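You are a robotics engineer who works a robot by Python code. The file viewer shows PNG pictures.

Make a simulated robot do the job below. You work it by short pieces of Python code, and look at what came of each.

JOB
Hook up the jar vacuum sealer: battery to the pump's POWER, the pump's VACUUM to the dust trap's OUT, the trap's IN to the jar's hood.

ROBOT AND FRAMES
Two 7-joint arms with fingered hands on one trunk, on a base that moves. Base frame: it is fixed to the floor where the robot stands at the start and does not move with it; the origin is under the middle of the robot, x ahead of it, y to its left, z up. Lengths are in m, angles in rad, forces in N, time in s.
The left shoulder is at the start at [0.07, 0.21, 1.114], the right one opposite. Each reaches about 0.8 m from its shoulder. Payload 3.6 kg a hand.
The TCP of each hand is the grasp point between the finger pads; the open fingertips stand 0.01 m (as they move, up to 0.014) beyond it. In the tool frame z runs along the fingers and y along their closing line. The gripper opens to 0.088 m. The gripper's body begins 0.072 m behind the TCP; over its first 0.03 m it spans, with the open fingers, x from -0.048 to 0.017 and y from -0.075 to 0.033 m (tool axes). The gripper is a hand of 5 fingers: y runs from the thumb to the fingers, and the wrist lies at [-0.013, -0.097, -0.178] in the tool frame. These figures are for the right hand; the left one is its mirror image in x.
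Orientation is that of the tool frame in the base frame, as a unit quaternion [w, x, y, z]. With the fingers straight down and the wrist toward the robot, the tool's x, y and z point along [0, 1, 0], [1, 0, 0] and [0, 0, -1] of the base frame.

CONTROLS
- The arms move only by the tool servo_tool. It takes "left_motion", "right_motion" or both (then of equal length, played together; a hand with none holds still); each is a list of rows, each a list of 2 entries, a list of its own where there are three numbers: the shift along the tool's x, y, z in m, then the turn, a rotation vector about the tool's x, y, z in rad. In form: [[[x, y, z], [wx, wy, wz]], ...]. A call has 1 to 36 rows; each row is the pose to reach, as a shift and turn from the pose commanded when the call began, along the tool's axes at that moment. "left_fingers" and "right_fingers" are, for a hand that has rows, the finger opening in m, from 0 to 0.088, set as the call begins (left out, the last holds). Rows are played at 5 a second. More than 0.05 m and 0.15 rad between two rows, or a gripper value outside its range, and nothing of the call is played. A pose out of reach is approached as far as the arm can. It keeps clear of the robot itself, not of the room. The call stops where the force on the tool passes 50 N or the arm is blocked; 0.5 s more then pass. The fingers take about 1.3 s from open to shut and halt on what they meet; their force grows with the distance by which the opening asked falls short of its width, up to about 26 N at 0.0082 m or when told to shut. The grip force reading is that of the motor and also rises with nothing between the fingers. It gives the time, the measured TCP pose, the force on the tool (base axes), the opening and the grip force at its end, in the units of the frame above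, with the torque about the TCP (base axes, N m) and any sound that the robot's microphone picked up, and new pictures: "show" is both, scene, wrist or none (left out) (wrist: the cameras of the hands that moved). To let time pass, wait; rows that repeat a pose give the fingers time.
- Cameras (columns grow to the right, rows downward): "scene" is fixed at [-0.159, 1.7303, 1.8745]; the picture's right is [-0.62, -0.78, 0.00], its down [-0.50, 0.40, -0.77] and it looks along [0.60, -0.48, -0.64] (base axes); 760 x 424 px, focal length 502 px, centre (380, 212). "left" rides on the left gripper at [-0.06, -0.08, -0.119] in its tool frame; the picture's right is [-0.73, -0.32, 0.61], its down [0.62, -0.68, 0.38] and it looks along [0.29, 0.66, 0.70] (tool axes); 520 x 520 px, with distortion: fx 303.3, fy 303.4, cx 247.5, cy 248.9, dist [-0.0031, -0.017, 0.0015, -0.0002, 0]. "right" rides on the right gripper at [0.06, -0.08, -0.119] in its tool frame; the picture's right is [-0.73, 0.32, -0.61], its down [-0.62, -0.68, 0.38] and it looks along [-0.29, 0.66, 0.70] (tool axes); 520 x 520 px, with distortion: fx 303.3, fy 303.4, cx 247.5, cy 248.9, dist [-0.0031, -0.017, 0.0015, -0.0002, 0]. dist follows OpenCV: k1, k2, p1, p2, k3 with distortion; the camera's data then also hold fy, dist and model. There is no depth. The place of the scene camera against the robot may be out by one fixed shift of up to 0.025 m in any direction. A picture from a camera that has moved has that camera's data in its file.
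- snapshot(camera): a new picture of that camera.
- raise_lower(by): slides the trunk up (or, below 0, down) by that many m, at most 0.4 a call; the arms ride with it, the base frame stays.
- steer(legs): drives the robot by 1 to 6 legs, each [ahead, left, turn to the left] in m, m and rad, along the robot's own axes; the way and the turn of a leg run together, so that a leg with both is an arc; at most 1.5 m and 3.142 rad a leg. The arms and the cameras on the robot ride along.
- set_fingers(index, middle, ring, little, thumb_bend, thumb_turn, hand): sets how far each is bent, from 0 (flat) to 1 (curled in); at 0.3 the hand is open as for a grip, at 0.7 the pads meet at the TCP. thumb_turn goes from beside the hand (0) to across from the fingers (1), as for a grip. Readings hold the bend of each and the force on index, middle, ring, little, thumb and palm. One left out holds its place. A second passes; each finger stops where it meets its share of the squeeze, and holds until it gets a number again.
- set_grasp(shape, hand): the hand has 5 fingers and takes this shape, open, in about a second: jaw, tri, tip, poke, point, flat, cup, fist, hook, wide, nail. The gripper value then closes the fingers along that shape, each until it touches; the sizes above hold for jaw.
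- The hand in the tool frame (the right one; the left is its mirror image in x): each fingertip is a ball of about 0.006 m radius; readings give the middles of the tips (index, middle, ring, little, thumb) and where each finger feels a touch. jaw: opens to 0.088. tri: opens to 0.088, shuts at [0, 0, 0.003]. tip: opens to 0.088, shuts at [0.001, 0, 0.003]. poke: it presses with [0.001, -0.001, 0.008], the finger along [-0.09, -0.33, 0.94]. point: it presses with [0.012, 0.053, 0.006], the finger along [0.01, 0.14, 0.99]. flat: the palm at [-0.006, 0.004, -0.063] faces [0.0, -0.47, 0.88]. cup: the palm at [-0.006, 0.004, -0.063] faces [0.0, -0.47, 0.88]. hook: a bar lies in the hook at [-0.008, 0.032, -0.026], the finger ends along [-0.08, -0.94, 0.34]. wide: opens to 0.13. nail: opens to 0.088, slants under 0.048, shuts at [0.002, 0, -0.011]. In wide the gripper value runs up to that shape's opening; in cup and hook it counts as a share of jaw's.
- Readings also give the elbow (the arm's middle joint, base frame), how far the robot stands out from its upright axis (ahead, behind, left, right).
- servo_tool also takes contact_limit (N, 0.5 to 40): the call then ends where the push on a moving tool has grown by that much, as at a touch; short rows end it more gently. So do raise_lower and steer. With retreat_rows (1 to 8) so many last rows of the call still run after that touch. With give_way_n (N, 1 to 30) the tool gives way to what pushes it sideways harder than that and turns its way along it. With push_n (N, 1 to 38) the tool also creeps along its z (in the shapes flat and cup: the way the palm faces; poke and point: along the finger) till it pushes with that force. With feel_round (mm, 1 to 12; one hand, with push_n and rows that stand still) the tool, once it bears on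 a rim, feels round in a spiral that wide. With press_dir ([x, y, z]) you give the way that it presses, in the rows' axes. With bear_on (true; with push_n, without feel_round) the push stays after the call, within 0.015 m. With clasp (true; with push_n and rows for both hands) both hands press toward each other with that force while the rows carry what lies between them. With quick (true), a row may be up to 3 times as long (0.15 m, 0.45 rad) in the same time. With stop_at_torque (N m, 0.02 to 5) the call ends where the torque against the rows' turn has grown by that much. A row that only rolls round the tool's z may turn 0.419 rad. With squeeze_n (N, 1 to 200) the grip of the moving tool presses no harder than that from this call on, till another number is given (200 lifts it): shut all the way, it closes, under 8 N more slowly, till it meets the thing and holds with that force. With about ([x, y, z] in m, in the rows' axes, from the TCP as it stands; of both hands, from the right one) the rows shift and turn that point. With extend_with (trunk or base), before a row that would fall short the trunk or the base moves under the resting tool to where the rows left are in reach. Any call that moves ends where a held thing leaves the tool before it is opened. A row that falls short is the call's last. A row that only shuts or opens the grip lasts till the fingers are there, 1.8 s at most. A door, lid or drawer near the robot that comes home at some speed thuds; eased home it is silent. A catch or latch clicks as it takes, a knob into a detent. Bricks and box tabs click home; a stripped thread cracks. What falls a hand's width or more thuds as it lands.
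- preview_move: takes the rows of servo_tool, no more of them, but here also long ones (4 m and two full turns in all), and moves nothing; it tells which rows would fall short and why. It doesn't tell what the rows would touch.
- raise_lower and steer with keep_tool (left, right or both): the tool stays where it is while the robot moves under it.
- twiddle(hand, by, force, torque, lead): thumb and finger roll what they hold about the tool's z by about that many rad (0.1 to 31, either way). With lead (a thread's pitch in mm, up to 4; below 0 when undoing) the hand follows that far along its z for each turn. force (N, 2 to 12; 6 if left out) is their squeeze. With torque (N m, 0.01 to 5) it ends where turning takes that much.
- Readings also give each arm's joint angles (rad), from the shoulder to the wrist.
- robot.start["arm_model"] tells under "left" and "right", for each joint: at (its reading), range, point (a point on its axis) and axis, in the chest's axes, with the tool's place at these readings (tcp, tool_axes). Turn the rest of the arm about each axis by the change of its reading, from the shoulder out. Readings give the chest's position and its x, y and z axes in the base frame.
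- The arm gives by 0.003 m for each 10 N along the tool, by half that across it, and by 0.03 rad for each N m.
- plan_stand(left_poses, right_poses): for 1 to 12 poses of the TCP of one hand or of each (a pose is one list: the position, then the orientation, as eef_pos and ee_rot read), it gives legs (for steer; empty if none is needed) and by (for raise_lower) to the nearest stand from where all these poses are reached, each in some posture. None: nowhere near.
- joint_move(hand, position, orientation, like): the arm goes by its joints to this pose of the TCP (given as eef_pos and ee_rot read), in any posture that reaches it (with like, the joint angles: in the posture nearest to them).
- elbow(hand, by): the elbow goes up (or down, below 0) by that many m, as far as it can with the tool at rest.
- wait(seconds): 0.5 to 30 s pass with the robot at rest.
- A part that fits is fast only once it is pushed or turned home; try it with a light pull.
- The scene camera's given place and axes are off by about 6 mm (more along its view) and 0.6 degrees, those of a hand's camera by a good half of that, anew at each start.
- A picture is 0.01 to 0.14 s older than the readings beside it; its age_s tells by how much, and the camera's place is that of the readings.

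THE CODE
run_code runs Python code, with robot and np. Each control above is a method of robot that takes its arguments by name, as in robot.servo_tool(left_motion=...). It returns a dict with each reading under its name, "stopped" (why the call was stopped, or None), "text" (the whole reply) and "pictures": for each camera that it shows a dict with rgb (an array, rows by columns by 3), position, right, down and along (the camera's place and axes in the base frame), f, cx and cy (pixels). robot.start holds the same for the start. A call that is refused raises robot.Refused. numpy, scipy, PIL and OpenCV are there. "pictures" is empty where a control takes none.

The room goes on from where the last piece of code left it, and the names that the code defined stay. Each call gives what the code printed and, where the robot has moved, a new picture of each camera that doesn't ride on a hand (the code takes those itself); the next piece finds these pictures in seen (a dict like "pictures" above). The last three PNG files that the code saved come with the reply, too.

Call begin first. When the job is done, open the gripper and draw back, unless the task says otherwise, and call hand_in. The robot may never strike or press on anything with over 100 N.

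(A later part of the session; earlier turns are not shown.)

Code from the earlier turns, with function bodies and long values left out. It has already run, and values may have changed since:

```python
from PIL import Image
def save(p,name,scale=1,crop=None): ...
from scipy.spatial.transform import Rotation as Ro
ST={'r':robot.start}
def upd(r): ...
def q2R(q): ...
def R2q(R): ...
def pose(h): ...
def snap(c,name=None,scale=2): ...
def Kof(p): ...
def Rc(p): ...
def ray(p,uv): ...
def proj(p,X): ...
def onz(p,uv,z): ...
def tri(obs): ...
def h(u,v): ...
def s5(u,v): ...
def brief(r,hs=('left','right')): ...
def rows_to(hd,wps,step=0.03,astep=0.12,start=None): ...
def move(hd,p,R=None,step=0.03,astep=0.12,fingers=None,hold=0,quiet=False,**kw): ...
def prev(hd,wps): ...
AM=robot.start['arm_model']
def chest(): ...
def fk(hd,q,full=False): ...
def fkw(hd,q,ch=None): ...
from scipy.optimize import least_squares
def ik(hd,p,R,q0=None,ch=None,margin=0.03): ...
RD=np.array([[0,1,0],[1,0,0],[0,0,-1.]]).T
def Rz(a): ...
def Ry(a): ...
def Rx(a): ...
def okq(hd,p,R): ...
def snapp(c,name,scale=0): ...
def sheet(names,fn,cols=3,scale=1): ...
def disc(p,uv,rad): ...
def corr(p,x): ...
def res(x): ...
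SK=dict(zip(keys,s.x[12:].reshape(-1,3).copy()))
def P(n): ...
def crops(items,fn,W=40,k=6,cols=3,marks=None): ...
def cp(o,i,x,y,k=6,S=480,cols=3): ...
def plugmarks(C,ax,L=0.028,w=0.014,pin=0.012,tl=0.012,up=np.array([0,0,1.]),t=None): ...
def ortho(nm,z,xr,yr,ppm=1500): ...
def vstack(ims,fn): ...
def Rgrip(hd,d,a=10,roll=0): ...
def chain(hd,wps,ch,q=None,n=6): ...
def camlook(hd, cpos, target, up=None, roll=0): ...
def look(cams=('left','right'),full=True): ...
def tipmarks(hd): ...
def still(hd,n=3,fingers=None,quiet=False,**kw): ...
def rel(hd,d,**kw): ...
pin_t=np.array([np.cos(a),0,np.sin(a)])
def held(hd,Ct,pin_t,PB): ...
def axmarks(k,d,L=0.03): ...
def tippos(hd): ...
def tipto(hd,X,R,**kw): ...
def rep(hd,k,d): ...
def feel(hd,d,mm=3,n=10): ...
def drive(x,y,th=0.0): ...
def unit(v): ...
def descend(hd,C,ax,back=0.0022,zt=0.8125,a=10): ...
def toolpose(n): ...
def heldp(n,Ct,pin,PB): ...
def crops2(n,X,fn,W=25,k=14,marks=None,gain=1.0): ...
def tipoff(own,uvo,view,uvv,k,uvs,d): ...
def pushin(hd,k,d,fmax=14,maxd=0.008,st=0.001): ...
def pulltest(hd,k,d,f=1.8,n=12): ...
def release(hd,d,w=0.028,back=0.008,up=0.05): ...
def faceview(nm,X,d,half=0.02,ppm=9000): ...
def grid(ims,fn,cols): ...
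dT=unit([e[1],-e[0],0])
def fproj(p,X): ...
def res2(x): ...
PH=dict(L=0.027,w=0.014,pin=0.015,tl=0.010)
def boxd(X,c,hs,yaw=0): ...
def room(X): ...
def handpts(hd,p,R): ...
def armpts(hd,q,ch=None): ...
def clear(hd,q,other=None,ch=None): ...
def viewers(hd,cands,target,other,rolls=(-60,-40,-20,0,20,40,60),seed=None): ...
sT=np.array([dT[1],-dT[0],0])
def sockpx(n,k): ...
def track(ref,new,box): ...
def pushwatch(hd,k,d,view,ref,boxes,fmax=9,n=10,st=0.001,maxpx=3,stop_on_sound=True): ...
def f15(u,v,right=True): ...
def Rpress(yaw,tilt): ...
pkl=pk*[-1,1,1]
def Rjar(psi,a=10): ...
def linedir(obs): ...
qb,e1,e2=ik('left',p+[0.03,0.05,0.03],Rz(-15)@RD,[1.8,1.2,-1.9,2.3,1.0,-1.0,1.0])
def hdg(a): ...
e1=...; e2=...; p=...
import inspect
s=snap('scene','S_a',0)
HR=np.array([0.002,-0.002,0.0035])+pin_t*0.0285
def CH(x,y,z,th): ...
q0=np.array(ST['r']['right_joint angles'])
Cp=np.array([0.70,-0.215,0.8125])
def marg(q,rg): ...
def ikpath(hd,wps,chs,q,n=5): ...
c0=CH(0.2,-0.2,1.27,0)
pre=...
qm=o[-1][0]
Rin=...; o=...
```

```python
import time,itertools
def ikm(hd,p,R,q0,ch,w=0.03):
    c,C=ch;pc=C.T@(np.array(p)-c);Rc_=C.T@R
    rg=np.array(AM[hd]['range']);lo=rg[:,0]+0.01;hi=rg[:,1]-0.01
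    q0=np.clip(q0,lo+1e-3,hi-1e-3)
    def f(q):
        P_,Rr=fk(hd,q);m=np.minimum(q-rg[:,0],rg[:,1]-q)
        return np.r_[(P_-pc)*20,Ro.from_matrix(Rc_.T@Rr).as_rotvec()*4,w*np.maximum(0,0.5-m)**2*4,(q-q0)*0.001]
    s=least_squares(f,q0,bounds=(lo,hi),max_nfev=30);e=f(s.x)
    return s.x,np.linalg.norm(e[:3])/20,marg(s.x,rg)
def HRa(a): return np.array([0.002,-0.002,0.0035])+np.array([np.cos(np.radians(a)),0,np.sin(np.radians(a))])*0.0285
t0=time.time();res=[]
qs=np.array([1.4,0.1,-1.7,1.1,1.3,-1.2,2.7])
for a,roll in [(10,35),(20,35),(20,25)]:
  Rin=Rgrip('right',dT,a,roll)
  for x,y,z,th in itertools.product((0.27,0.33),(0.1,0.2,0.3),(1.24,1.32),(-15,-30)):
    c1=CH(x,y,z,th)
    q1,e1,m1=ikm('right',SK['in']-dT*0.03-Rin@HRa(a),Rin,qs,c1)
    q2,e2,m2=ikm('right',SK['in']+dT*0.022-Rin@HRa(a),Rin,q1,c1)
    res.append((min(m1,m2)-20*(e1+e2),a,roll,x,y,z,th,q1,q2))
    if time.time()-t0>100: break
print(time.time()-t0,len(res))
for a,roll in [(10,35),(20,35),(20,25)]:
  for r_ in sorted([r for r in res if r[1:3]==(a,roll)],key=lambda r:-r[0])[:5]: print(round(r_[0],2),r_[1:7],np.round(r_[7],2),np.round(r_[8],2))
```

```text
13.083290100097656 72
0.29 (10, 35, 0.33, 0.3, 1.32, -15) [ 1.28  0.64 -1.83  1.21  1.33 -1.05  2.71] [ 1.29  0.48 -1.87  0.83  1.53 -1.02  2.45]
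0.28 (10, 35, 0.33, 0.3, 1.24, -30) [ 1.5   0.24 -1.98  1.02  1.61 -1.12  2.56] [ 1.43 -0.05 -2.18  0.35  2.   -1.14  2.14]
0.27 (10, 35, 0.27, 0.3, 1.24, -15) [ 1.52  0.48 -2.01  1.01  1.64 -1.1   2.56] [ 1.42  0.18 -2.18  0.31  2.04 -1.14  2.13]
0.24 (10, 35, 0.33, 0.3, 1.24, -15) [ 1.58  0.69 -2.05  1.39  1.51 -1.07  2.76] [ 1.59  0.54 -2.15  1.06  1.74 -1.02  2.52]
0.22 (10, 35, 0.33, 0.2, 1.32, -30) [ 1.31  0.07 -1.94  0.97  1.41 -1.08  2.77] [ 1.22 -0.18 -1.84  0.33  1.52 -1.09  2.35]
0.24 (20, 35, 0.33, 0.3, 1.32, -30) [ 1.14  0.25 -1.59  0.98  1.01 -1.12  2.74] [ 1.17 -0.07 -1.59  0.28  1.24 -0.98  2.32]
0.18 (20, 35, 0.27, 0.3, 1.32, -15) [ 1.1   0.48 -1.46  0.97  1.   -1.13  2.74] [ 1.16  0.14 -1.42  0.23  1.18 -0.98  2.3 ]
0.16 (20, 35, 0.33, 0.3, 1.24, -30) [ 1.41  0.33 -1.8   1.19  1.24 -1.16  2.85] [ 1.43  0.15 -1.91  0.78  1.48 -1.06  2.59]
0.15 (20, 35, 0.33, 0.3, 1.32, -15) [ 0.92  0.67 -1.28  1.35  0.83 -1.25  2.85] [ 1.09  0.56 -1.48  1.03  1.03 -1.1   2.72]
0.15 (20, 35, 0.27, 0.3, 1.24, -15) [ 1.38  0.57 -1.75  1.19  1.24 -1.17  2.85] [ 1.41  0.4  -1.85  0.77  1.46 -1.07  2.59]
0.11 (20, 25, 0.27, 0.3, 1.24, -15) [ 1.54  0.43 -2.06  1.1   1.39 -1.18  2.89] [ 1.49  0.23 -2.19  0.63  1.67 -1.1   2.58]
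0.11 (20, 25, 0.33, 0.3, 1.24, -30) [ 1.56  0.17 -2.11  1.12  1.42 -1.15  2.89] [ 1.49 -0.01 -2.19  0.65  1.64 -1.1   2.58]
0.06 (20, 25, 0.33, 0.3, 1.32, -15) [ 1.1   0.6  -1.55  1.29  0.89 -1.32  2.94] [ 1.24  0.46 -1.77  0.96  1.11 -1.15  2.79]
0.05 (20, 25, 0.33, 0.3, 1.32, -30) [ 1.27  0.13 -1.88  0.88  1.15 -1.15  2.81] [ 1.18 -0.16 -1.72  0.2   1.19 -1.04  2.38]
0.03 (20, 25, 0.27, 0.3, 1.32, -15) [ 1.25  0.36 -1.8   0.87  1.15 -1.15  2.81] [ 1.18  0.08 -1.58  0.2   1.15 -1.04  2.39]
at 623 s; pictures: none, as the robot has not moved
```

```python
Rin=Rgrip('right',dT,10,35)
XP=SK['out']+dT*0.028-sT*0.004;XP[2]=0.951
ql0=np.array(ST['r']['left_joint angles'])
res=[]
t0=time.time()
for x,y,z,th in itertools.product((0.28,0.32),(0.18,0.24,0.30),(1.26,1.31),(-20,-30)):
    c1=CH(x,y,z,th)
    q1,e1,m1=ikm('right',SK['in']-dT*0.045-Rin@HR,Rin,qs,c1)
    q2,e2,m2=ikm('right',SK['in']+dT*0.022-Rin@HR,Rin,q1,c1)
    best=None
    for yaw,tilt in [(-65,35),(-80,38),(-95,38)]:
        Rl=Rpress(yaw,tilt);q3,e3,m3=ikm('left',XP-Rl@pkl,Rl,ql0,c1)
        cl=min(clear('left',q3,armpts('right',q,c1),c1)[1] for q in (q1,q2))
        sc=min(m3-20*e3,0.3)+cl*4
        if best is None or sc>best[0]: best=(sc,yaw,tilt,round(m3,2),round(e3,3),round(cl,3),round(clear('left',q3,None,c1)[0],3),np.round(q3,2))
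    res.append((min(m1,m2)-20*(e1+e2),(x,y,z,th),q1,q2,best))
for r_ in sorted(res,key=lambda r:-r[0])[:12]: print(round(r_[0],2),r_[1],np.round(r_[2],2),np.round(r_[3],2),r_[4][1:])
print(time.time()-t0)
```

```text
0.3 (0.32, 0.3, 1.31, -20) [ 1.34  0.5  -1.9   1.16  1.4  -1.05  2.7 ] [ 1.29  0.23 -1.9   0.53  1.66 -1.05  2.27] (-65, 35, np.float64(0.14), np.float64(0.025), np.float64(0.041), np.float64(0.001), array([ 1.11, -0.26, -1.58,  0.2 ,  0.17,  0.24,  1.09]))
0.26 (0.32, 0.3, 1.26, -20) [ 1.54  0.51 -2.08  1.28  1.55 -1.03  2.74] [ 1.47  0.32 -2.1   0.76  1.8  -1.05  2.38] (-65, 35, np.float64(0.14), np.float64(0.008), np.float64(0.046), np.float64(-0.014), array([ 1.19, -0.26, -1.59,  0.2 , -0.08,  0.27,  1.4 ]))
0.24 (0.32, 0.24, 1.26, -30) [ 1.5   0.16 -2.04  1.12  1.57 -1.08  2.76] [ 1.39 -0.11 -2.1   0.41  1.85 -1.12  2.29] (-65, 35, np.float64(0.83), np.float64(0.0), np.float64(0.046), np.float64(-0.018), array([ 1.1 ,  0.43, -1.44,  1.1 ,  0.33, -0.09,  0.91]))
0.23 (0.28, 0.24, 1.26, -20) [ 1.5   0.32 -2.03  1.11  1.57 -1.08  2.77] [ 1.4   0.03 -2.16  0.39  1.95 -1.11  2.29] (-65, 35, np.float64(0.16), np.float64(0.004), np.float64(0.046), np.float64(-0.018), array([ 1.2 , -0.14, -1.61,  0.2 , -0.06,  0.39,  1.4 ]))
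0.15 (0.32, 0.24, 1.31, -20) [ 1.26  0.45 -1.76  1.25  1.24 -1.16  2.85] [ 1.3   0.25 -1.85  0.76  1.49 -1.08  2.53] (-65, 35, np.float64(0.36), np.float64(0.0), np.float64(0.046), np.float64(-0.018), array([ 1.11, -0.04, -1.64,  0.46,  0.27,  0.25,  1.04]))
0.11 (0.32, 0.18, 1.31, -30) [ 1.3   0.06 -1.88  1.04  1.34 -1.14  2.86] [ 1.2  -0.27 -1.68  0.22  1.37 -1.13  2.32] (-65, 35, np.float64(0.94), np.float64(0.0), np.float64(0.047), np.float64(-0.018), array([ 0.92,  0.54, -1.31,  1.16,  0.68, -0.01,  0.42]))
0.11 (0.28, 0.18, 1.31, -20) [ 1.3   0.21 -1.84  1.03  1.34 -1.14  2.86] [ 1.21 -0.12 -1.61  0.21  1.36 -1.13  2.32] (-65, 35, np.float64(0.4), np.float64(0.0), np.float64(0.048), np.float64(-0.018), array([ 1.15,  0.07, -1.76,  0.43,  0.36,  0.38,  1.08]))
0.1 (0.32, 0.24, 1.26, -20) [ 1.46  0.47 -1.93  1.36  1.4  -1.14  2.9 ] [ 1.48  0.3  -2.05  0.93  1.67 -1.07  2.59] (-65, 35, np.float64(0.5), np.float64(0.0), np.float64(0.046), np.float64(-0.018), array([ 1.25,  0.1 , -1.76,  0.78,  0.74,  0.09,  0.73]))
0.09 (0.32, 0.18, 1.26, -30) [ 1.51  0.06 -2.05  1.17  1.55 -1.09  2.91] [ 1.44 -0.13 -2.1   0.62  1.78 -1.11  2.52] (-65, 35, np.float64(1.02), np.float64(0.0), np.float64(0.046), np.float64(-0.018), array([ 1.01,  0.62, -1.36,  1.31,  0.47, -0.11,  0.72]))
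0.09 (0.28, 0.18, 1.26, -20) [ 1.49  0.23 -2.01  1.16  1.53 -1.11  2.91] [ 1.45  0.02 -2.13  0.6   1.84 -1.09  2.51] (-65, 35, np.float64(0.63), np.float64(0.0), np.float64(0.046), np.float64(-0.018), array([ 1.23,  0.23, -1.68,  0.77,  0.13,  0.2 ,  1.27]))
0.05 (0.32, 0.18, 1.31, -20) [ 1.17  0.36 -1.63  1.29  1.11 -1.28  2.96] [ 1.31  0.2  -1.88  0.87  1.45 -1.1   2.7 ] (-65, 35, np.float64(0.66), np.float64(0.0), np.float64(0.046), np.float64(-0.018), array([ 1.1 ,  0.26, -1.62,  0.88,  0.56,  0.13,  0.71]))
0.02 (0.32, 0.24, 1.31, -30) [ 1.38  0.11 -2.04  0.98  1.53 -1.02  2.72] [ 1.23 -0.19 -1.89  0.2   1.63 -1.07  2.2 ] (-80, 38, np.float64(0.5), np.float64(0.0), np.float64(0.053), np.float64(-0.015), array([ 1.09,  0.23, -1.58,  0.53,  0.13,  0.54,  1.11]))
12.274534225463867
at 623 s; pictures: none, as the robot has not moved
```

```python
S_=P('S_a')
for uv in [(975,664),(1003,645),(1193,493),(755,835),(787,806),(1100,432)]:
    print('leg',np.round(onz(S_,np.array(uv)/2,0.0),3))
for uv in [(1262,640),(1300,700),(1380,755),(1440,768),(1480,745)]:
    print('base low',np.round(onz(S_,np.array(uv)/2,0.04),3))
for uv in [(1275,600),(1330,535),(1365,520),(1440,540),(1300,645),(1400,700)]:
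    print('base top',np.round(onz(S_,np.array(uv)/2,0.24),3))
cF=CH(0.32,0.26,1.27,-28)
for c0 in [CH(0.22,-0.2,1.25,0),CH(0.28,-0.05,1.25,-15),CH(0.30,0.08,1.22,-28),CH(0.30,0.0,1.25,-28)]:
    w=[((0.65,-0.25,0.95),Rgrip('right',hdg(90))),(Cp+[0,0,0.06],Rgrip('right',hdg(187))),(Cp,Rgrip('right',hdg(187))),((0.72,-0.18,0.88),Rgrip('right',hdg(130))),((0.75,-0.13,0.92),Rgrip('right',hdg(85))),((0.75,-0.13,0.92),Rgrip('right',hdg(85))),((0.80,-0.07,0.93),Rgrip('right',hdg(10),10,20)),(SK['in']-dT*0.045-Rin@HR,Rin),(SK['in']+dT*0.02-Rin@HR,Rin)]
    o=ikpath('right',w,[c0]*5+[cF]*4,q0)
    print(c0[0])
    for a in o: print('  ',np.round(a[0],2),round(a[1],4),round(a[2],3))
```

```text
leg [0.65  0.471 0.   ]
leg [0.646 0.38  0.   ]
leg [ 0.668 -0.415 -0.   ]
leg [0.639 1.116 0.   ]
leg [0.647 1.028 0.   ]
leg [ 0.984 -0.43   0.   ]
base low [ 0.271 -0.064  0.04 ]
base low [0.133 0.021 0.04 ]
base low [-0.039  0.018  0.04 ]
base low [-0.129 -0.048  0.04 ]
base low [-0.156 -0.167  0.04 ]
base top [0.265 0.013 0.24 ]
base top [ 0.29  -0.261  0.24 ]
base top [ 0.265 -0.37   0.24 ]
base top [ 0.129 -0.439  0.24 ]
base top [0.17  0.083 0.24 ]
base top [-0.018  0.057  0.24 ]
[ 0.22 -0.2   1.25]
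   [ 1.28  0.68 -1.74  2.22  0.51 -1.34  1.77] 0.0 0.0
   [ 1.19  0.4  -1.62  1.23  1.97 -1.01 -1.04] 0.0 0.0
   [ 1.08  0.31 -1.62  1.04  1.98 -0.98 -1.19] 0.0 0.0
   [ 1.13  0.48 -1.62  1.62  0.91 -0.71  0.69] 0.0 0.0
   [ 1.06  0.2  -1.46  1.56  0.45 -1.35  1.55] 0.0 0.0
   [ 1.14  0.79 -1.53  1.59  1.06 -0.67  0.61] 0.0 0.0
   [ 1.26  0.37 -1.57  1.36  0.98 -1.38  2.06] 0.0 0.0
   [ 1.17  0.28 -1.44  1.12  1.08 -1.37  2.65] 0.0 0.0
   [ 1.23  0.   -1.39  0.46  1.15 -1.26  2.28] 0.0 0.0
[ 0.28 -0.05  1.25]
   [ 1.32  0.94 -1.79  2.32  0.54 -1.04  1.47] 0.0 0.0
   [ 1.22  0.46 -1.7   1.31  2.05 -1.12 -1.27] 0.0 0.0
   [ 1.12  0.38 -1.71  1.13  2.04 -1.09 -1.4 ] 0.0 0.0
   [ 1.23  0.61 -1.77  1.73  1.18 -0.58  0.34] 0.0 0.0
   [ 1.06  0.39 -1.51  1.85  0.48 -1.25  1.43] 0.0 0.0
   [ 1.16  0.79 -1.55  1.59  1.06 -0.66  0.62] 0.0 0.0
   [ 1.26  0.37 -1.57  1.36  0.98 -1.38  2.06] 0.0 0.0
   [ 1.17  0.28 -1.44  1.12  1.08 -1.37  2.65] 0.0 0.0
   [ 1.23  0.   -1.39  0.46  1.15 -1.26  2.28] 0.0 0.0
[0.3  0.08 1.22]
   [ 1.47  1.01 -1.79  2.11  0.99 -0.75  0.9 ] 0.0 0.0
   [ 1.32  0.33 -1.75  1.01  2.18 -1.38 -1.59] 0.0 0.0
   [ 1.21  0.24 -1.76  0.8   2.16 -1.36 -1.73] 0.0 0.0
   [ 1.47  0.55 -1.97  1.56  1.94 -0.54 -0.41] 0.0 0.0
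   [ 1.43  0.47 -1.82  1.83  0.78 -0.89  1.34] 0.0 0.0
   [ 1.45  0.75 -1.98  1.59  1.1  -0.46  0.82] 0.0 0.0
   [ 1.36  0.36 -1.73  1.36  1.08 -1.3   2.12] 0.0 0.0
   [ 1.24  0.29 -1.58  1.12  1.19 -1.3   2.68] 0.0 0.0
   [ 1.26  0.01 -1.52  0.46  1.27 -1.23  2.29] 0.0 0.0
[0.3  0.   1.25]
   [ 1.36  0.82 -1.8   2.18  0.69 -0.89  1.24] 0.0 0.0
   [ 1.19  0.24 -1.62  1.08  1.99 -1.31 -1.43] 0.0 0.0
   [ 1.09  0.14 -1.63  0.86  1.98 -1.29 -1.58] 0.0 0.0
   [ 1.21  0.45 -1.72  1.58  1.44 -0.64 -0.04] 0.0 0.0
   [ 1.05  0.28 -1.51  1.77  0.54 -1.16  1.24] 0.0 0.0
   [ 1.12  0.79 -1.5   1.59  1.05 -0.69  0.6 ] 0.0 0.0
   [ 1.26  0.37 -1.57  1.36  0.98 -1.38  2.06] 0.0 0.0
   [ 1.17  0.28 -1.44  1.12  1.08 -1.37  2.65] 0.0 0.0
   [ 1.23  0.   -1.39  0.46  1.15 -1.26  2.28] 0.0 0.0
at 623 s; pictures: none, as the robot has not moved
```

```python
r=drive(0.26,-0.08,np.radians(-15))
r=upd(robot.raise_lower(by=-0.03));print(r['chest position'])
print(pose('left')[0],pose('right')[0])
Rp=Rgrip('right',hdg(187))
print(prev('right',[((0.66,-0.27,0.96),Rgrip('right',hdg(130))),(Cp+[0,0,0.065],Rp)]))
print(prev('left',[((0.66,0.02,1.04),Rz(-25)@RD)]))
```

```text
t=625.5 stopped=None
 left pos [0.8157, -0.0052, 1.0912] F [0.2, 0.8, 0.1] M [0.0, -0.04, 0.02] w 0.0319 g 0.0 ff [0.1, 0.0, 0.0, 0.0, 0.1, 0.0]
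 right pos [0.6327, -0.4125, 1.0404] F [-0.1, -0.2, 1.0] M [-0.01, -0.01, -0.01] w 0.0286 g 0.2 ff [0.0, 0.1, 0.0, 0.1, 0.0, 0.0]
[0.2596, -0.0847, -0.26] [0.572, 0.267, 0.544, 0.548]
[0.2618, -0.0859, 1.2577]
[ 0.8143 -0.006   1.0617] [ 0.6323 -0.4133  1.0102]
every row is in reach
right fingertips at the last pose, as now bent (base frame): [[0.691, -0.196, 0.875], [0.705, -0.193, 0.873], [0.73, -0.217, 0.919], [0.74, -0.217, 0.923], [0.703, -0.237, 0.874]]
left hand would fall short: row 2 (row 2: joint 4 at its end (1 is at the shoulder); short by 0.039 m and 0.035 rad; the last pose is in reach with the trunk moved by 0.1 m; with extend_with the robot looks for a place from which the rows are in reach)
left fingertips at the last pose, as now bent (base frame): [[0.677, 0.003, 1.037], [0.683, 0.017, 1.037], [0.664, 0.041, 1.086], [0.667, 0.05, 1.092], [0.639, 0.029, 1.037]]
at 627 s; pictures: scene
```

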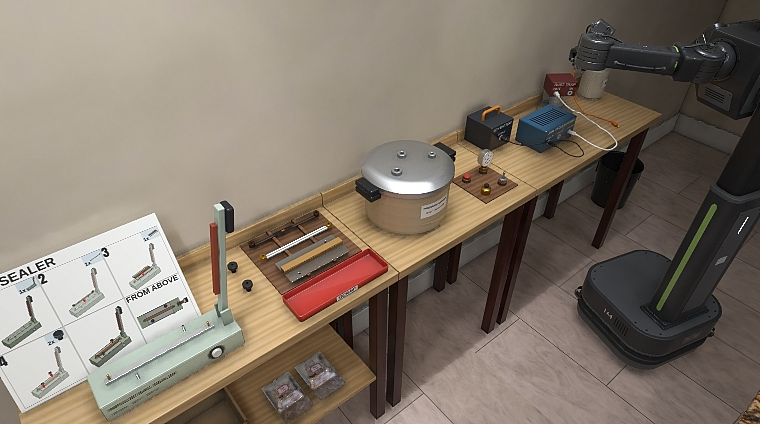

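```python
print(prev('left',[((0.76,0.02,1.03),Rz(-32)@RD)]))
move('left',(0.76,0.02,1.03),Rz(-32)@RD)
move('right',(0.66,-0.27,0.96),Rgrip('right',hdg(130)))
move('right',Cp+[0,0,0.065],Rp,hold=1)
print(ST['r']['right_joint angles'])
ns=look()
vstack([ortho(n,0.812,(0.65,0.76),(-0.28,-0.15),4000) for n in ns]).save('o.png') if False else None
ims=[ortho(n,0.812,(0.64,0.78),(-0.29,-0.14),4500) for n in ns]
W=Image.new('RGB',(sum(i.width for i in ims),ims[0].height));x=0
for i in ims: W.paste(i,(x,0));x+=i.width
W.save('o.png')
```

```text
every row is in reach
left fingertips at the last pose, as now bent (base frame): [[0.775, 0.001, 1.027], [0.783, 0.014, 1.027], [0.766, 0.041, 1.076], [0.77, 0.049, 1.082], [0.741, 0.032, 1.027]]
t=627.8 stopped=None
 left pos [0.7606, 0.0195, 1.0278] F [0.3, -0.8, 0.0] M [0.0, -0.03, 0.01] w 0.0319 g 0.0 ff [0.0, 0.0, 0.0, 0.1, 0.0, 0.1]
t=630.9 stopped=None
 right pos [0.6609, -0.2703, 0.961] F [0.0, -0.4, 0.5] M [0.0, 0.0, -0.01] w 0.0286 g 0.0 ff [0.0, 0.0, 0.0, 0.0, 0.1, 0.0]
t=634.1 stopped=None
 right pos [0.7006, -0.2149, 0.8758] F [-0.8, 0.2, 0.4] M [0.04, -0.03, -0.01] w 0.0286 g 0.0 ff [0.1, 0.0, 0.1, 0.0, 0.1, 0.0]
[1.218, 0.347, -1.698, 1.213, 2.046, -1.107, -1.262]
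['L_67', 'R_67']
at 635 s; pictures: scene, full.png, o.png
```

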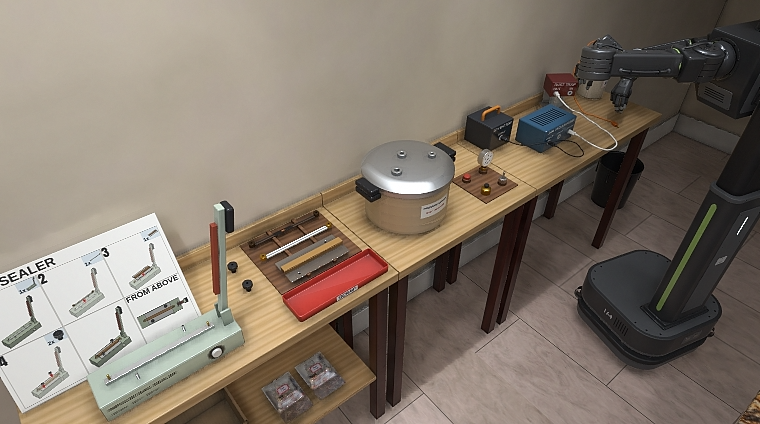

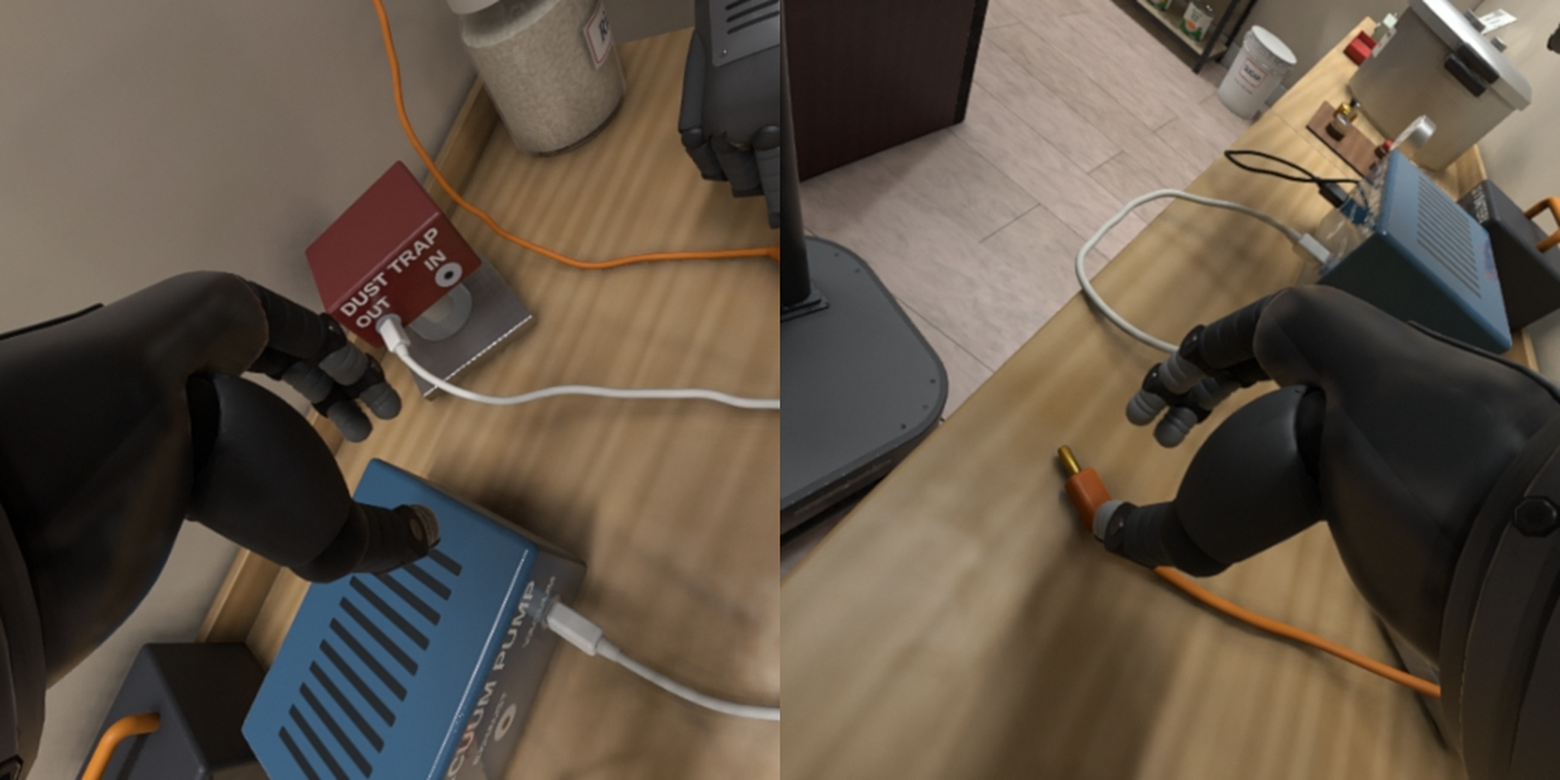

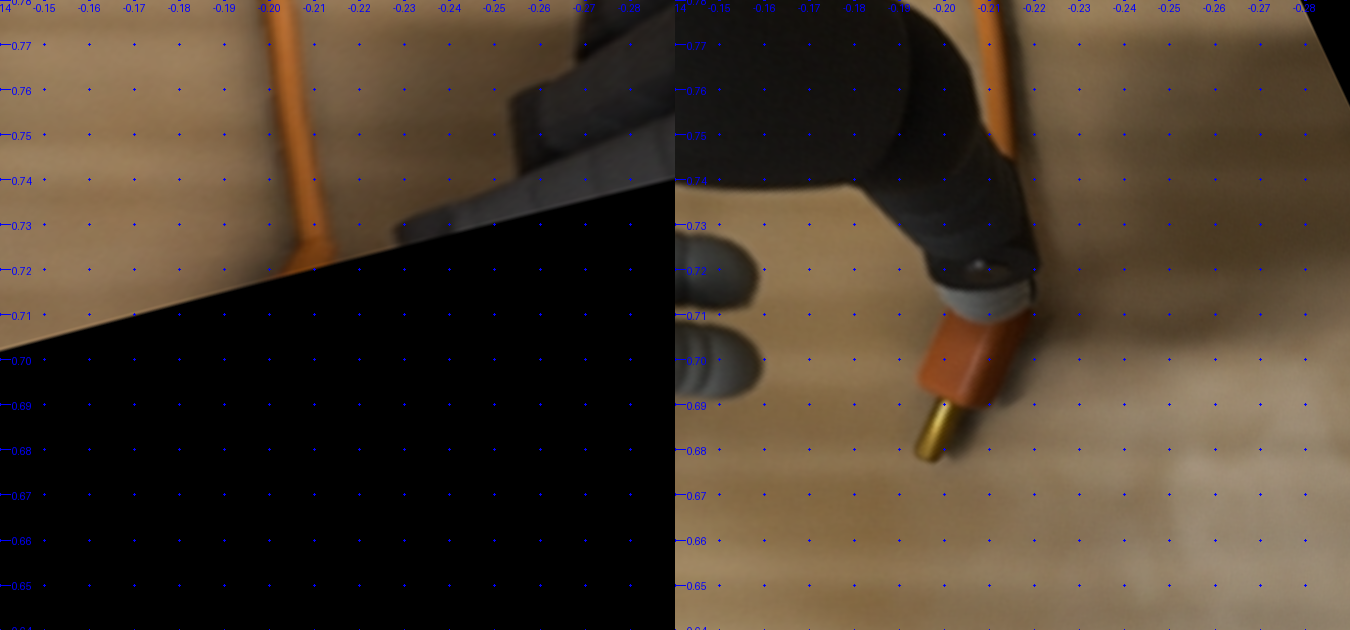

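```python
Rp=Rgrip('right',hdg(157))
move('right',[0.706,-0.203,0.868],Rp,hold=1)
print(prev('left',[((0.76,0.03,1.03),Rz(-55)@RD)]))
move('left',(0.76,0.03,1.03),Rz(-55)@RD)
ns=look()
def orthos(ns,z,xr,yr,ppm=4500):
    ims=[ortho(n,z,xr,yr,ppm) for n in ns]
    W=Image.new('RGB',(sum(i.width for i in ims),ims[0].height));x=0
    for i in ims: W.paste(i,(x,0));x+=i.width
    W.save('o.png')
orthos(ns,0.809,(0.65,0.76),(-0.26,-0.16),6000)
```

```text
t=636.3 stopped=None
 right pos [0.7056, -0.2048, 0.8697] F [0.1, -0.2, -0.2] M [-0.03, 0.04, 0.0] w 0.0286 g 0.1 ff [0.1, 0.0, 0.1, 0.1, 0.0, 0.0]
every row is in reach
left fingertips at the last pose, as now bent (base frame): [[0.765, 0.007, 1.028], [0.778, 0.016, 1.028], [0.773, 0.047, 1.077], [0.78, 0.053, 1.083], [0.746, 0.049, 1.028]]
t=638.3 stopped=None
 left pos [0.76, 0.0298, 1.0309] F [-0.7, 0.0, 0.2] M [0.03, -0.01, 0.01] w 0.0319 g 0.2 ff [0.0, 0.0, 0.1, 0.1, 0.1, 0.0]
['L_68', 'R_68']
at 639 s; pictures: scene, full.png, o.png
```

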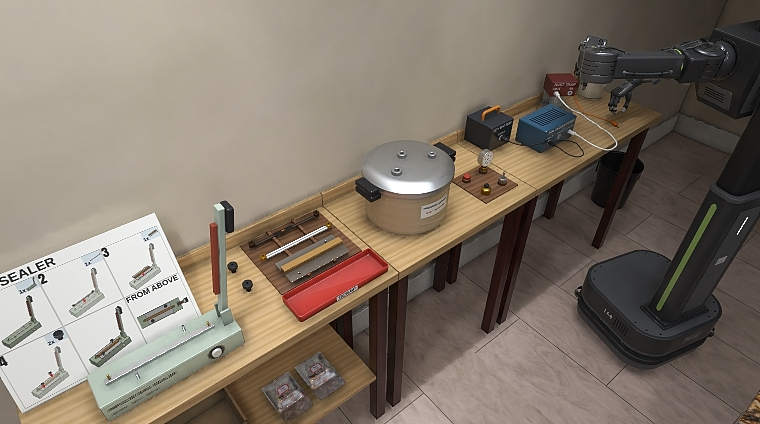

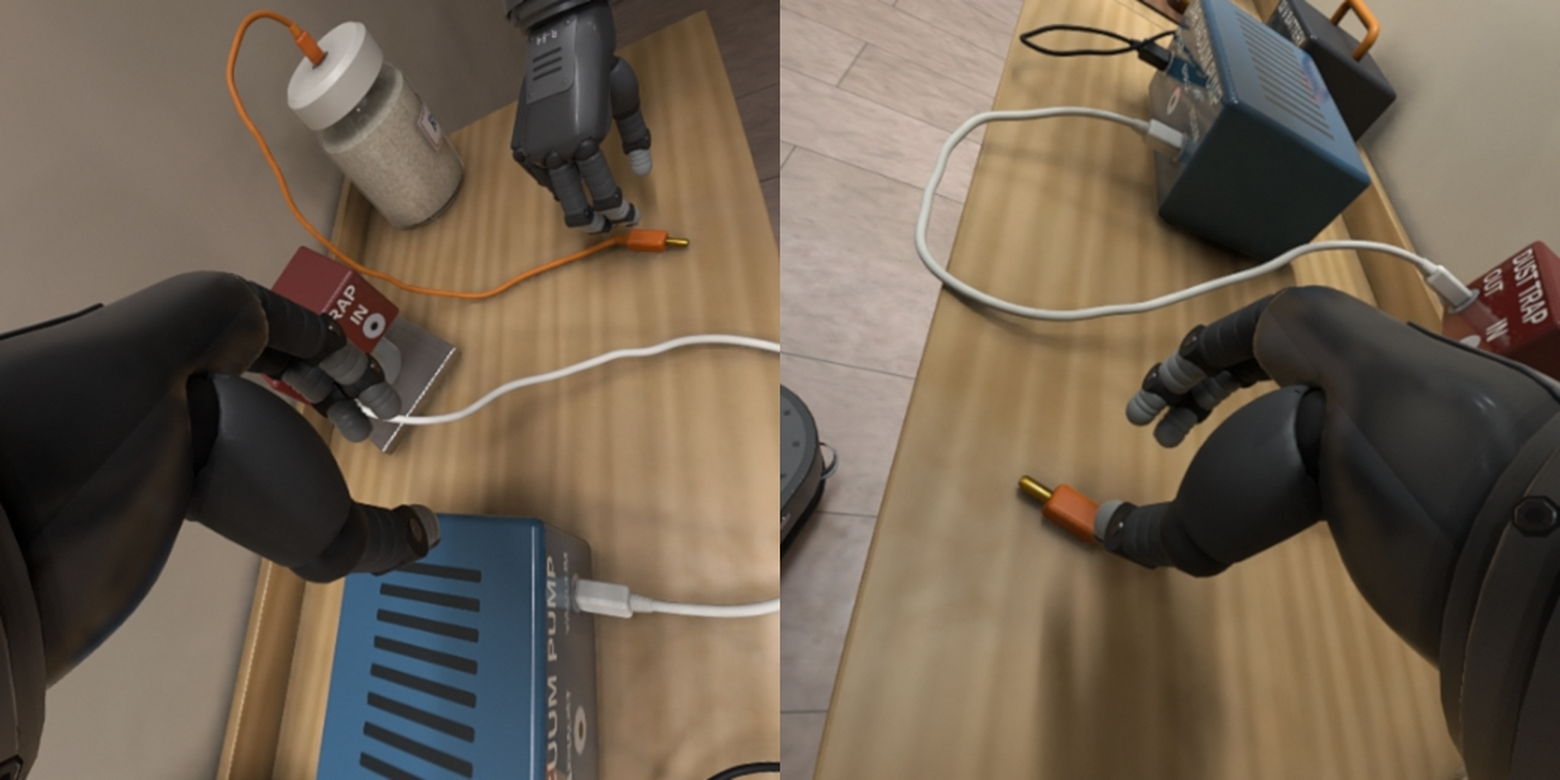

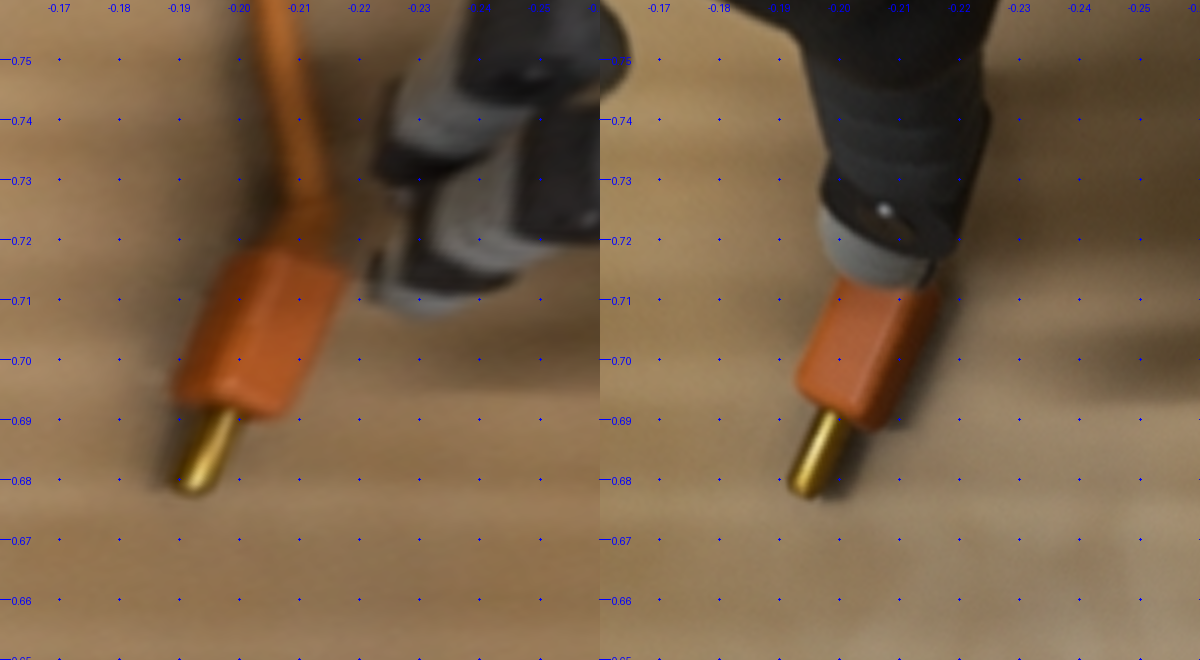

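```python
Cp=np.array([0.7046,-0.2052,0.809]);axp=hdg(155.5)
crops([(n,Cp) for n in ns],'c0.png',W=35,k=9,cols=2,marks=plugmarks(Cp,axp,**PH))
r=descend('right',Cp,axp,back=0.002,zt=0.8125)
ns=look(full=False)
crops([(n,Cp) for n in ns],'c1.png',W=60,k=6,cols=2,marks=plugmarks(Cp,axp,**PH))
```

```text
t=642.3 stopped=None
 right pos [0.7047, -0.205, 0.8134] F [-0.3, 0.1, 0.5] M [0.0, 0.01, 0.01] w 0.0286 g 0.0 ff [0.1, 0.1, 0.0, 0.0, 0.1, 0.1]
target [ 0.7064 -0.206   0.809 ] tips [[ 0.7056 -0.1838  0.8104]
 [ 0.719  -0.1892  0.8092]
 [ 0.695  -0.2255  0.8105]]
['L_69', 'R_69']
at 643 s; pictures: scene, c0.png, c1.png
```

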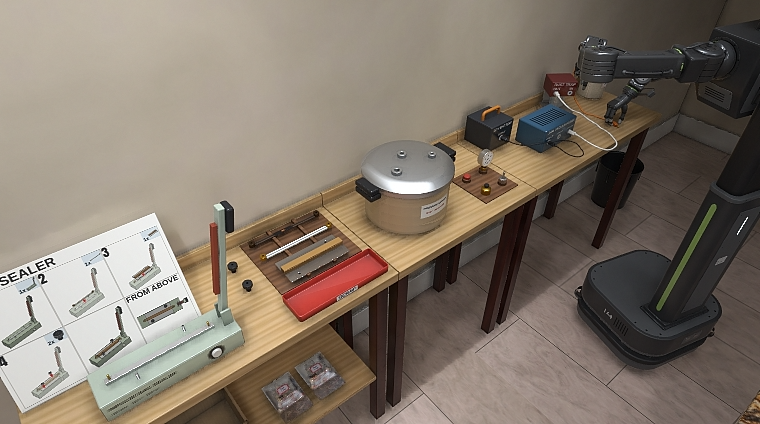

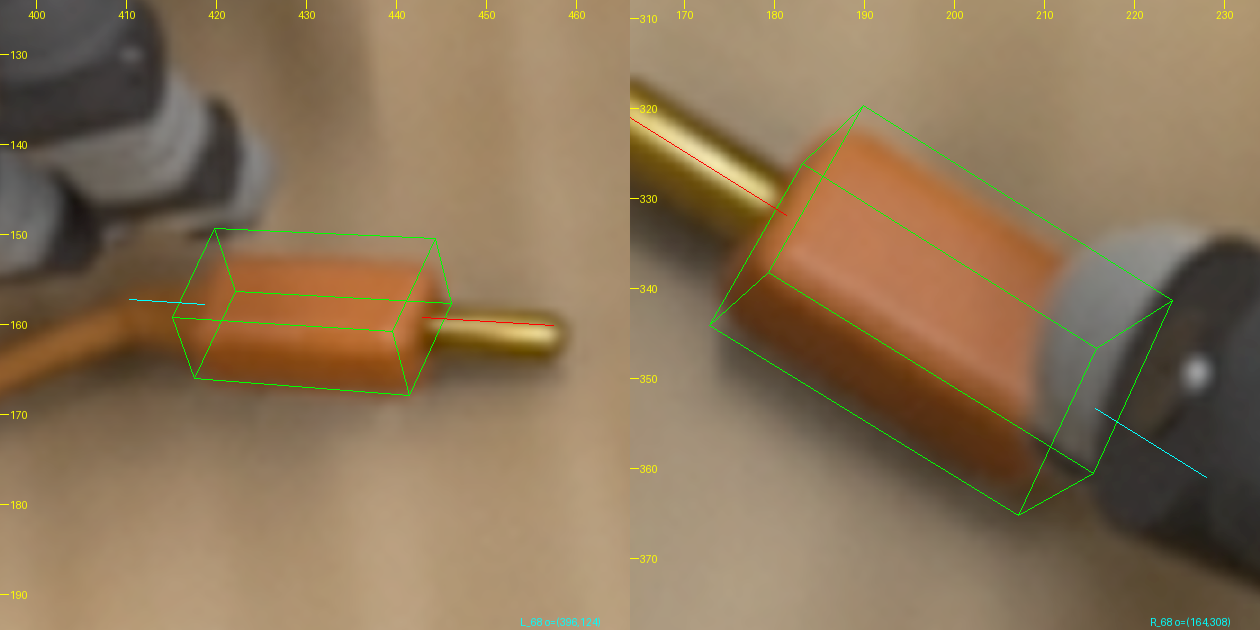

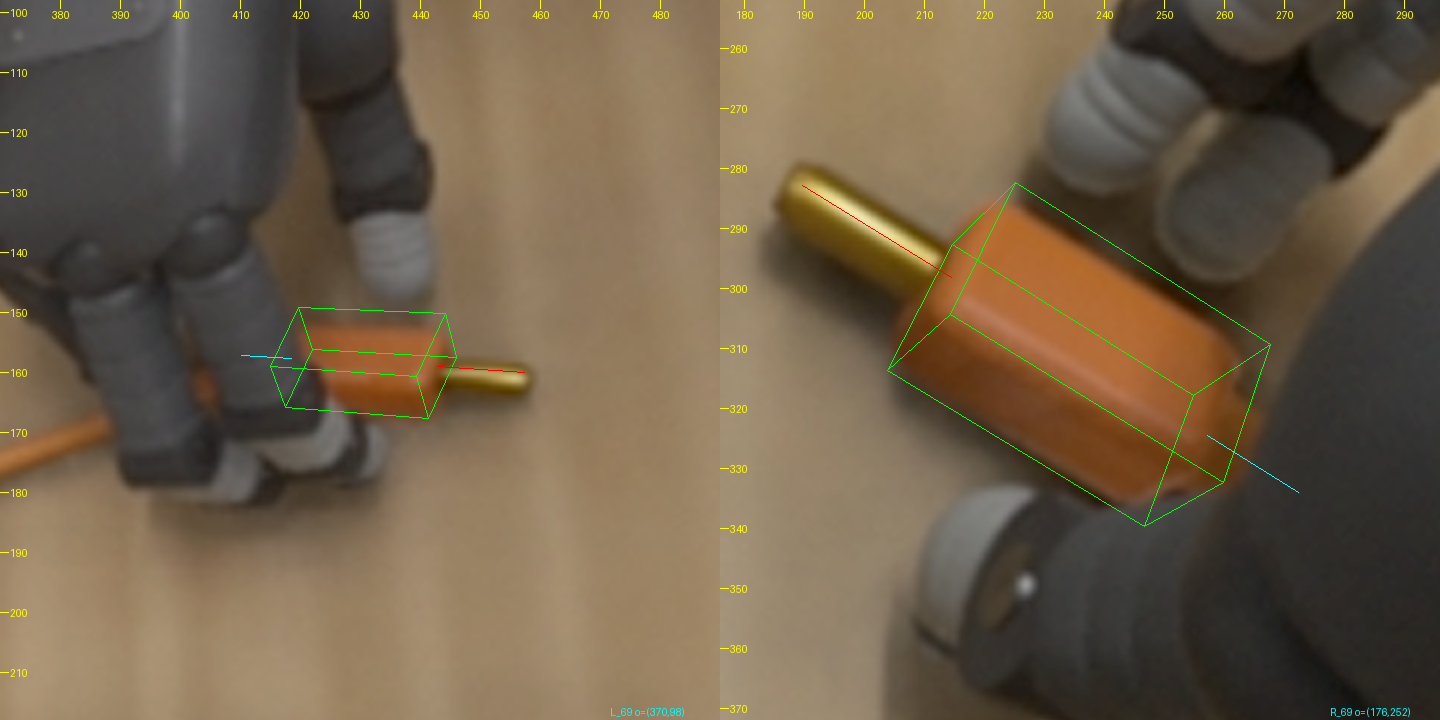

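```python
Rp=Rgrip('right',axp)
r=move('right',[0.7072,-0.2062,0.8125],Rp,step=0.002,contact_limit=3,hold=2)
r=still('right',6,fingers=0.003,squeeze_n=200)
print(r['right_fingertips'])
r=rel('right',[0,0,0.03],step=0.008,hold=2)
ns=look(full=False)
p,R=pose('right');Ct=np.array([0.002,-0.002,0.0035])
crops([(n,p) for n in ns],'c1.png',W=60,k=6,cols=2,marks=heldp(ns[1],Ct,pin_t,PH))
```

```text
t=643.9 stopped=None
 right pos [0.7077, -0.2052, 0.8131] F [0.3, -0.1, 1.4] M [0.01, -0.01, 0.0] w 0.0285 g 0.1 ff [0.0, 1.4, 0.0, 0.0, 0.0, 0.0]
t=646.5 stopped=None
 right pos [0.7079, -0.2054, 0.8128] F [0.0, -0.1, -0.1] M [0.03, 0.01, -0.02] w 0.0082 g 16.2 ff [9.2, 5.8, 0.0, 0.1, 14.8, 0.0]
[[0.007, 0.009, 0.0041], [-0.008, 0.0103, 0.0022], [-0.0207, -0.0039, -0.0555], [-0.0311, -0.0046, -0.059], [-0.0001, -0.0123, 0.002]]
t=647.8 stopped=None
 right pos [0.7082, -0.206, 0.8395] F [0.3, -0.5, -0.2] M [-0.03, -0.02, 0.01] w 0.0079 g 15.8 ff [8.7, 6.1, 0.1, 0.1, 14.8, 0.0]
['L_70', 'R_70']
at 648 s; pictures: scene, c1.png
```

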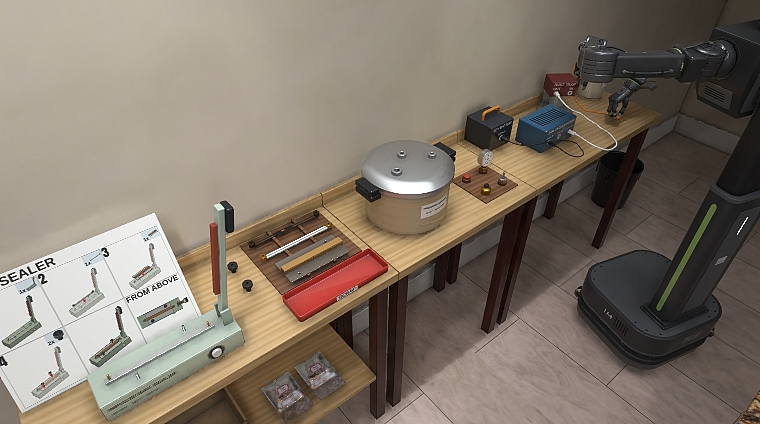

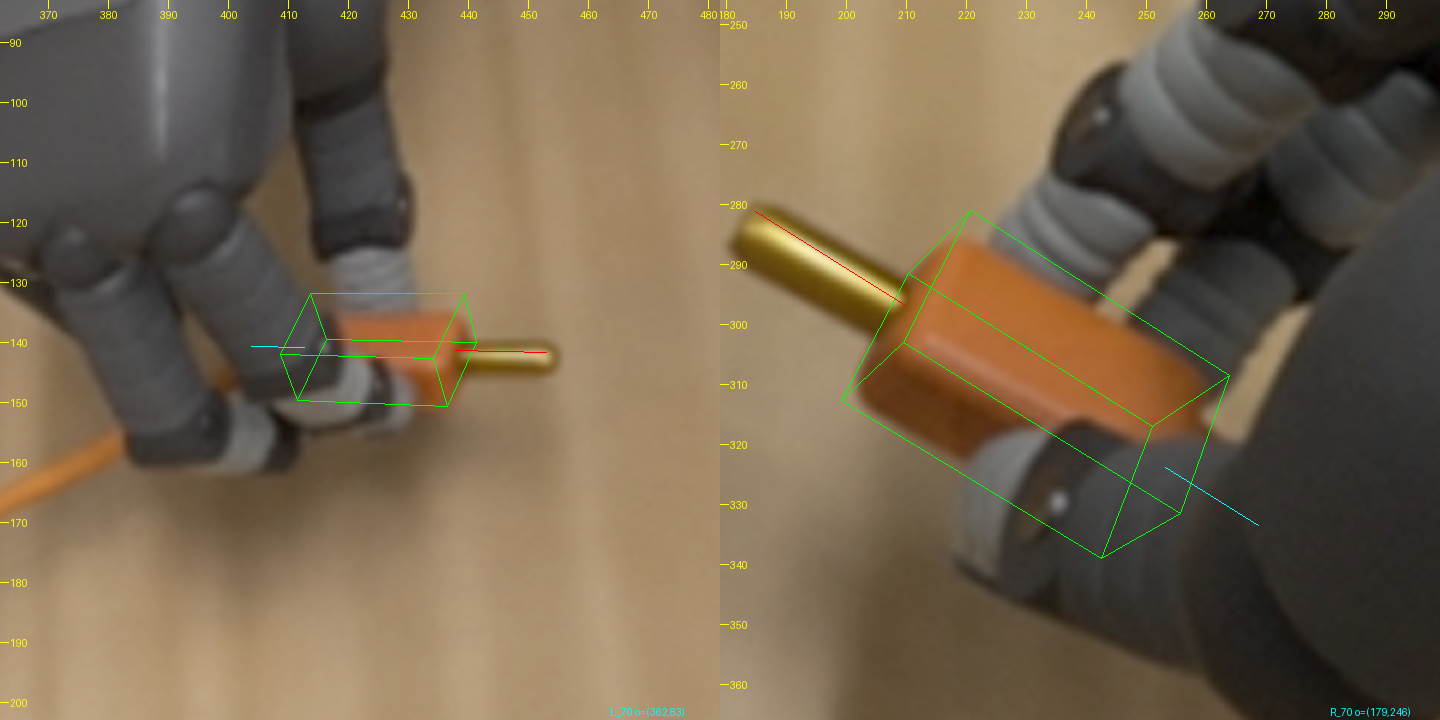

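```python
crops([('L_70',(447,142)),('R_70',(196,290))],'c1.png',W=22,k=15,cols=2)
move('left',(0.78,0.09,1.10),Rz(-40)@RD)
print(prev('right',[((0.715,-0.195,0.89),Rgrip('right',hdg(140))),((0.74,-0.16,0.92),Rgrip('right',hdg(85)))]))
move('right',(0.715,-0.195,0.89),Rgrip('right',hdg(140)),step=0.015,astep=0.08)
move('right',(0.74,-0.16,0.92),Rgrip('right',hdg(85)),step=0.015,astep=0.08)
print(ST['r']['right_joint angles'])
ns=look()
```

```text
t=650.5 stopped=None
 left pos [0.7806, 0.0886, 1.1006] F [0.0, -0.1, 0.3] M [-0.02, -0.02, 0.01] w 0.0319 g 0.0 ff [0.0, 0.0, 0.0, 0.1, 0.1, 0.0]
every row is in reach
right fingertips at the last pose, as now bent (base frame): [[0.75, -0.153, 0.92], [0.75, -0.168, 0.919], [0.734, -0.19, 0.973], [0.733, -0.2, 0.975], [0.729, -0.16, 0.92]]
t=651.8 stopped=None
 right pos [0.715, -0.1958, 0.8903] F [0.3, 0.3, 0.0] M [-0.01, 0.01, 0.03] w 0.0084 g 16.1 ff [8.8, 6.0, 0.0, 0.0, 14.8, 0.0]
t=655.0 stopped=None
 right pos [0.7402, -0.159, 0.9228] F [0.9, -0.1, 0.4] M [-0.03, 0.0, -0.02] w 0.0078 g 15.5 ff [9.5, 5.6, 0.0, 0.0, 15.1, 0.0]
[1.213, 0.36, -1.698, 1.81, 0.531, -1.162, 1.583]
['L_71', 'R_71']
at 656 s; pictures: scene, c1.png, full.png
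```

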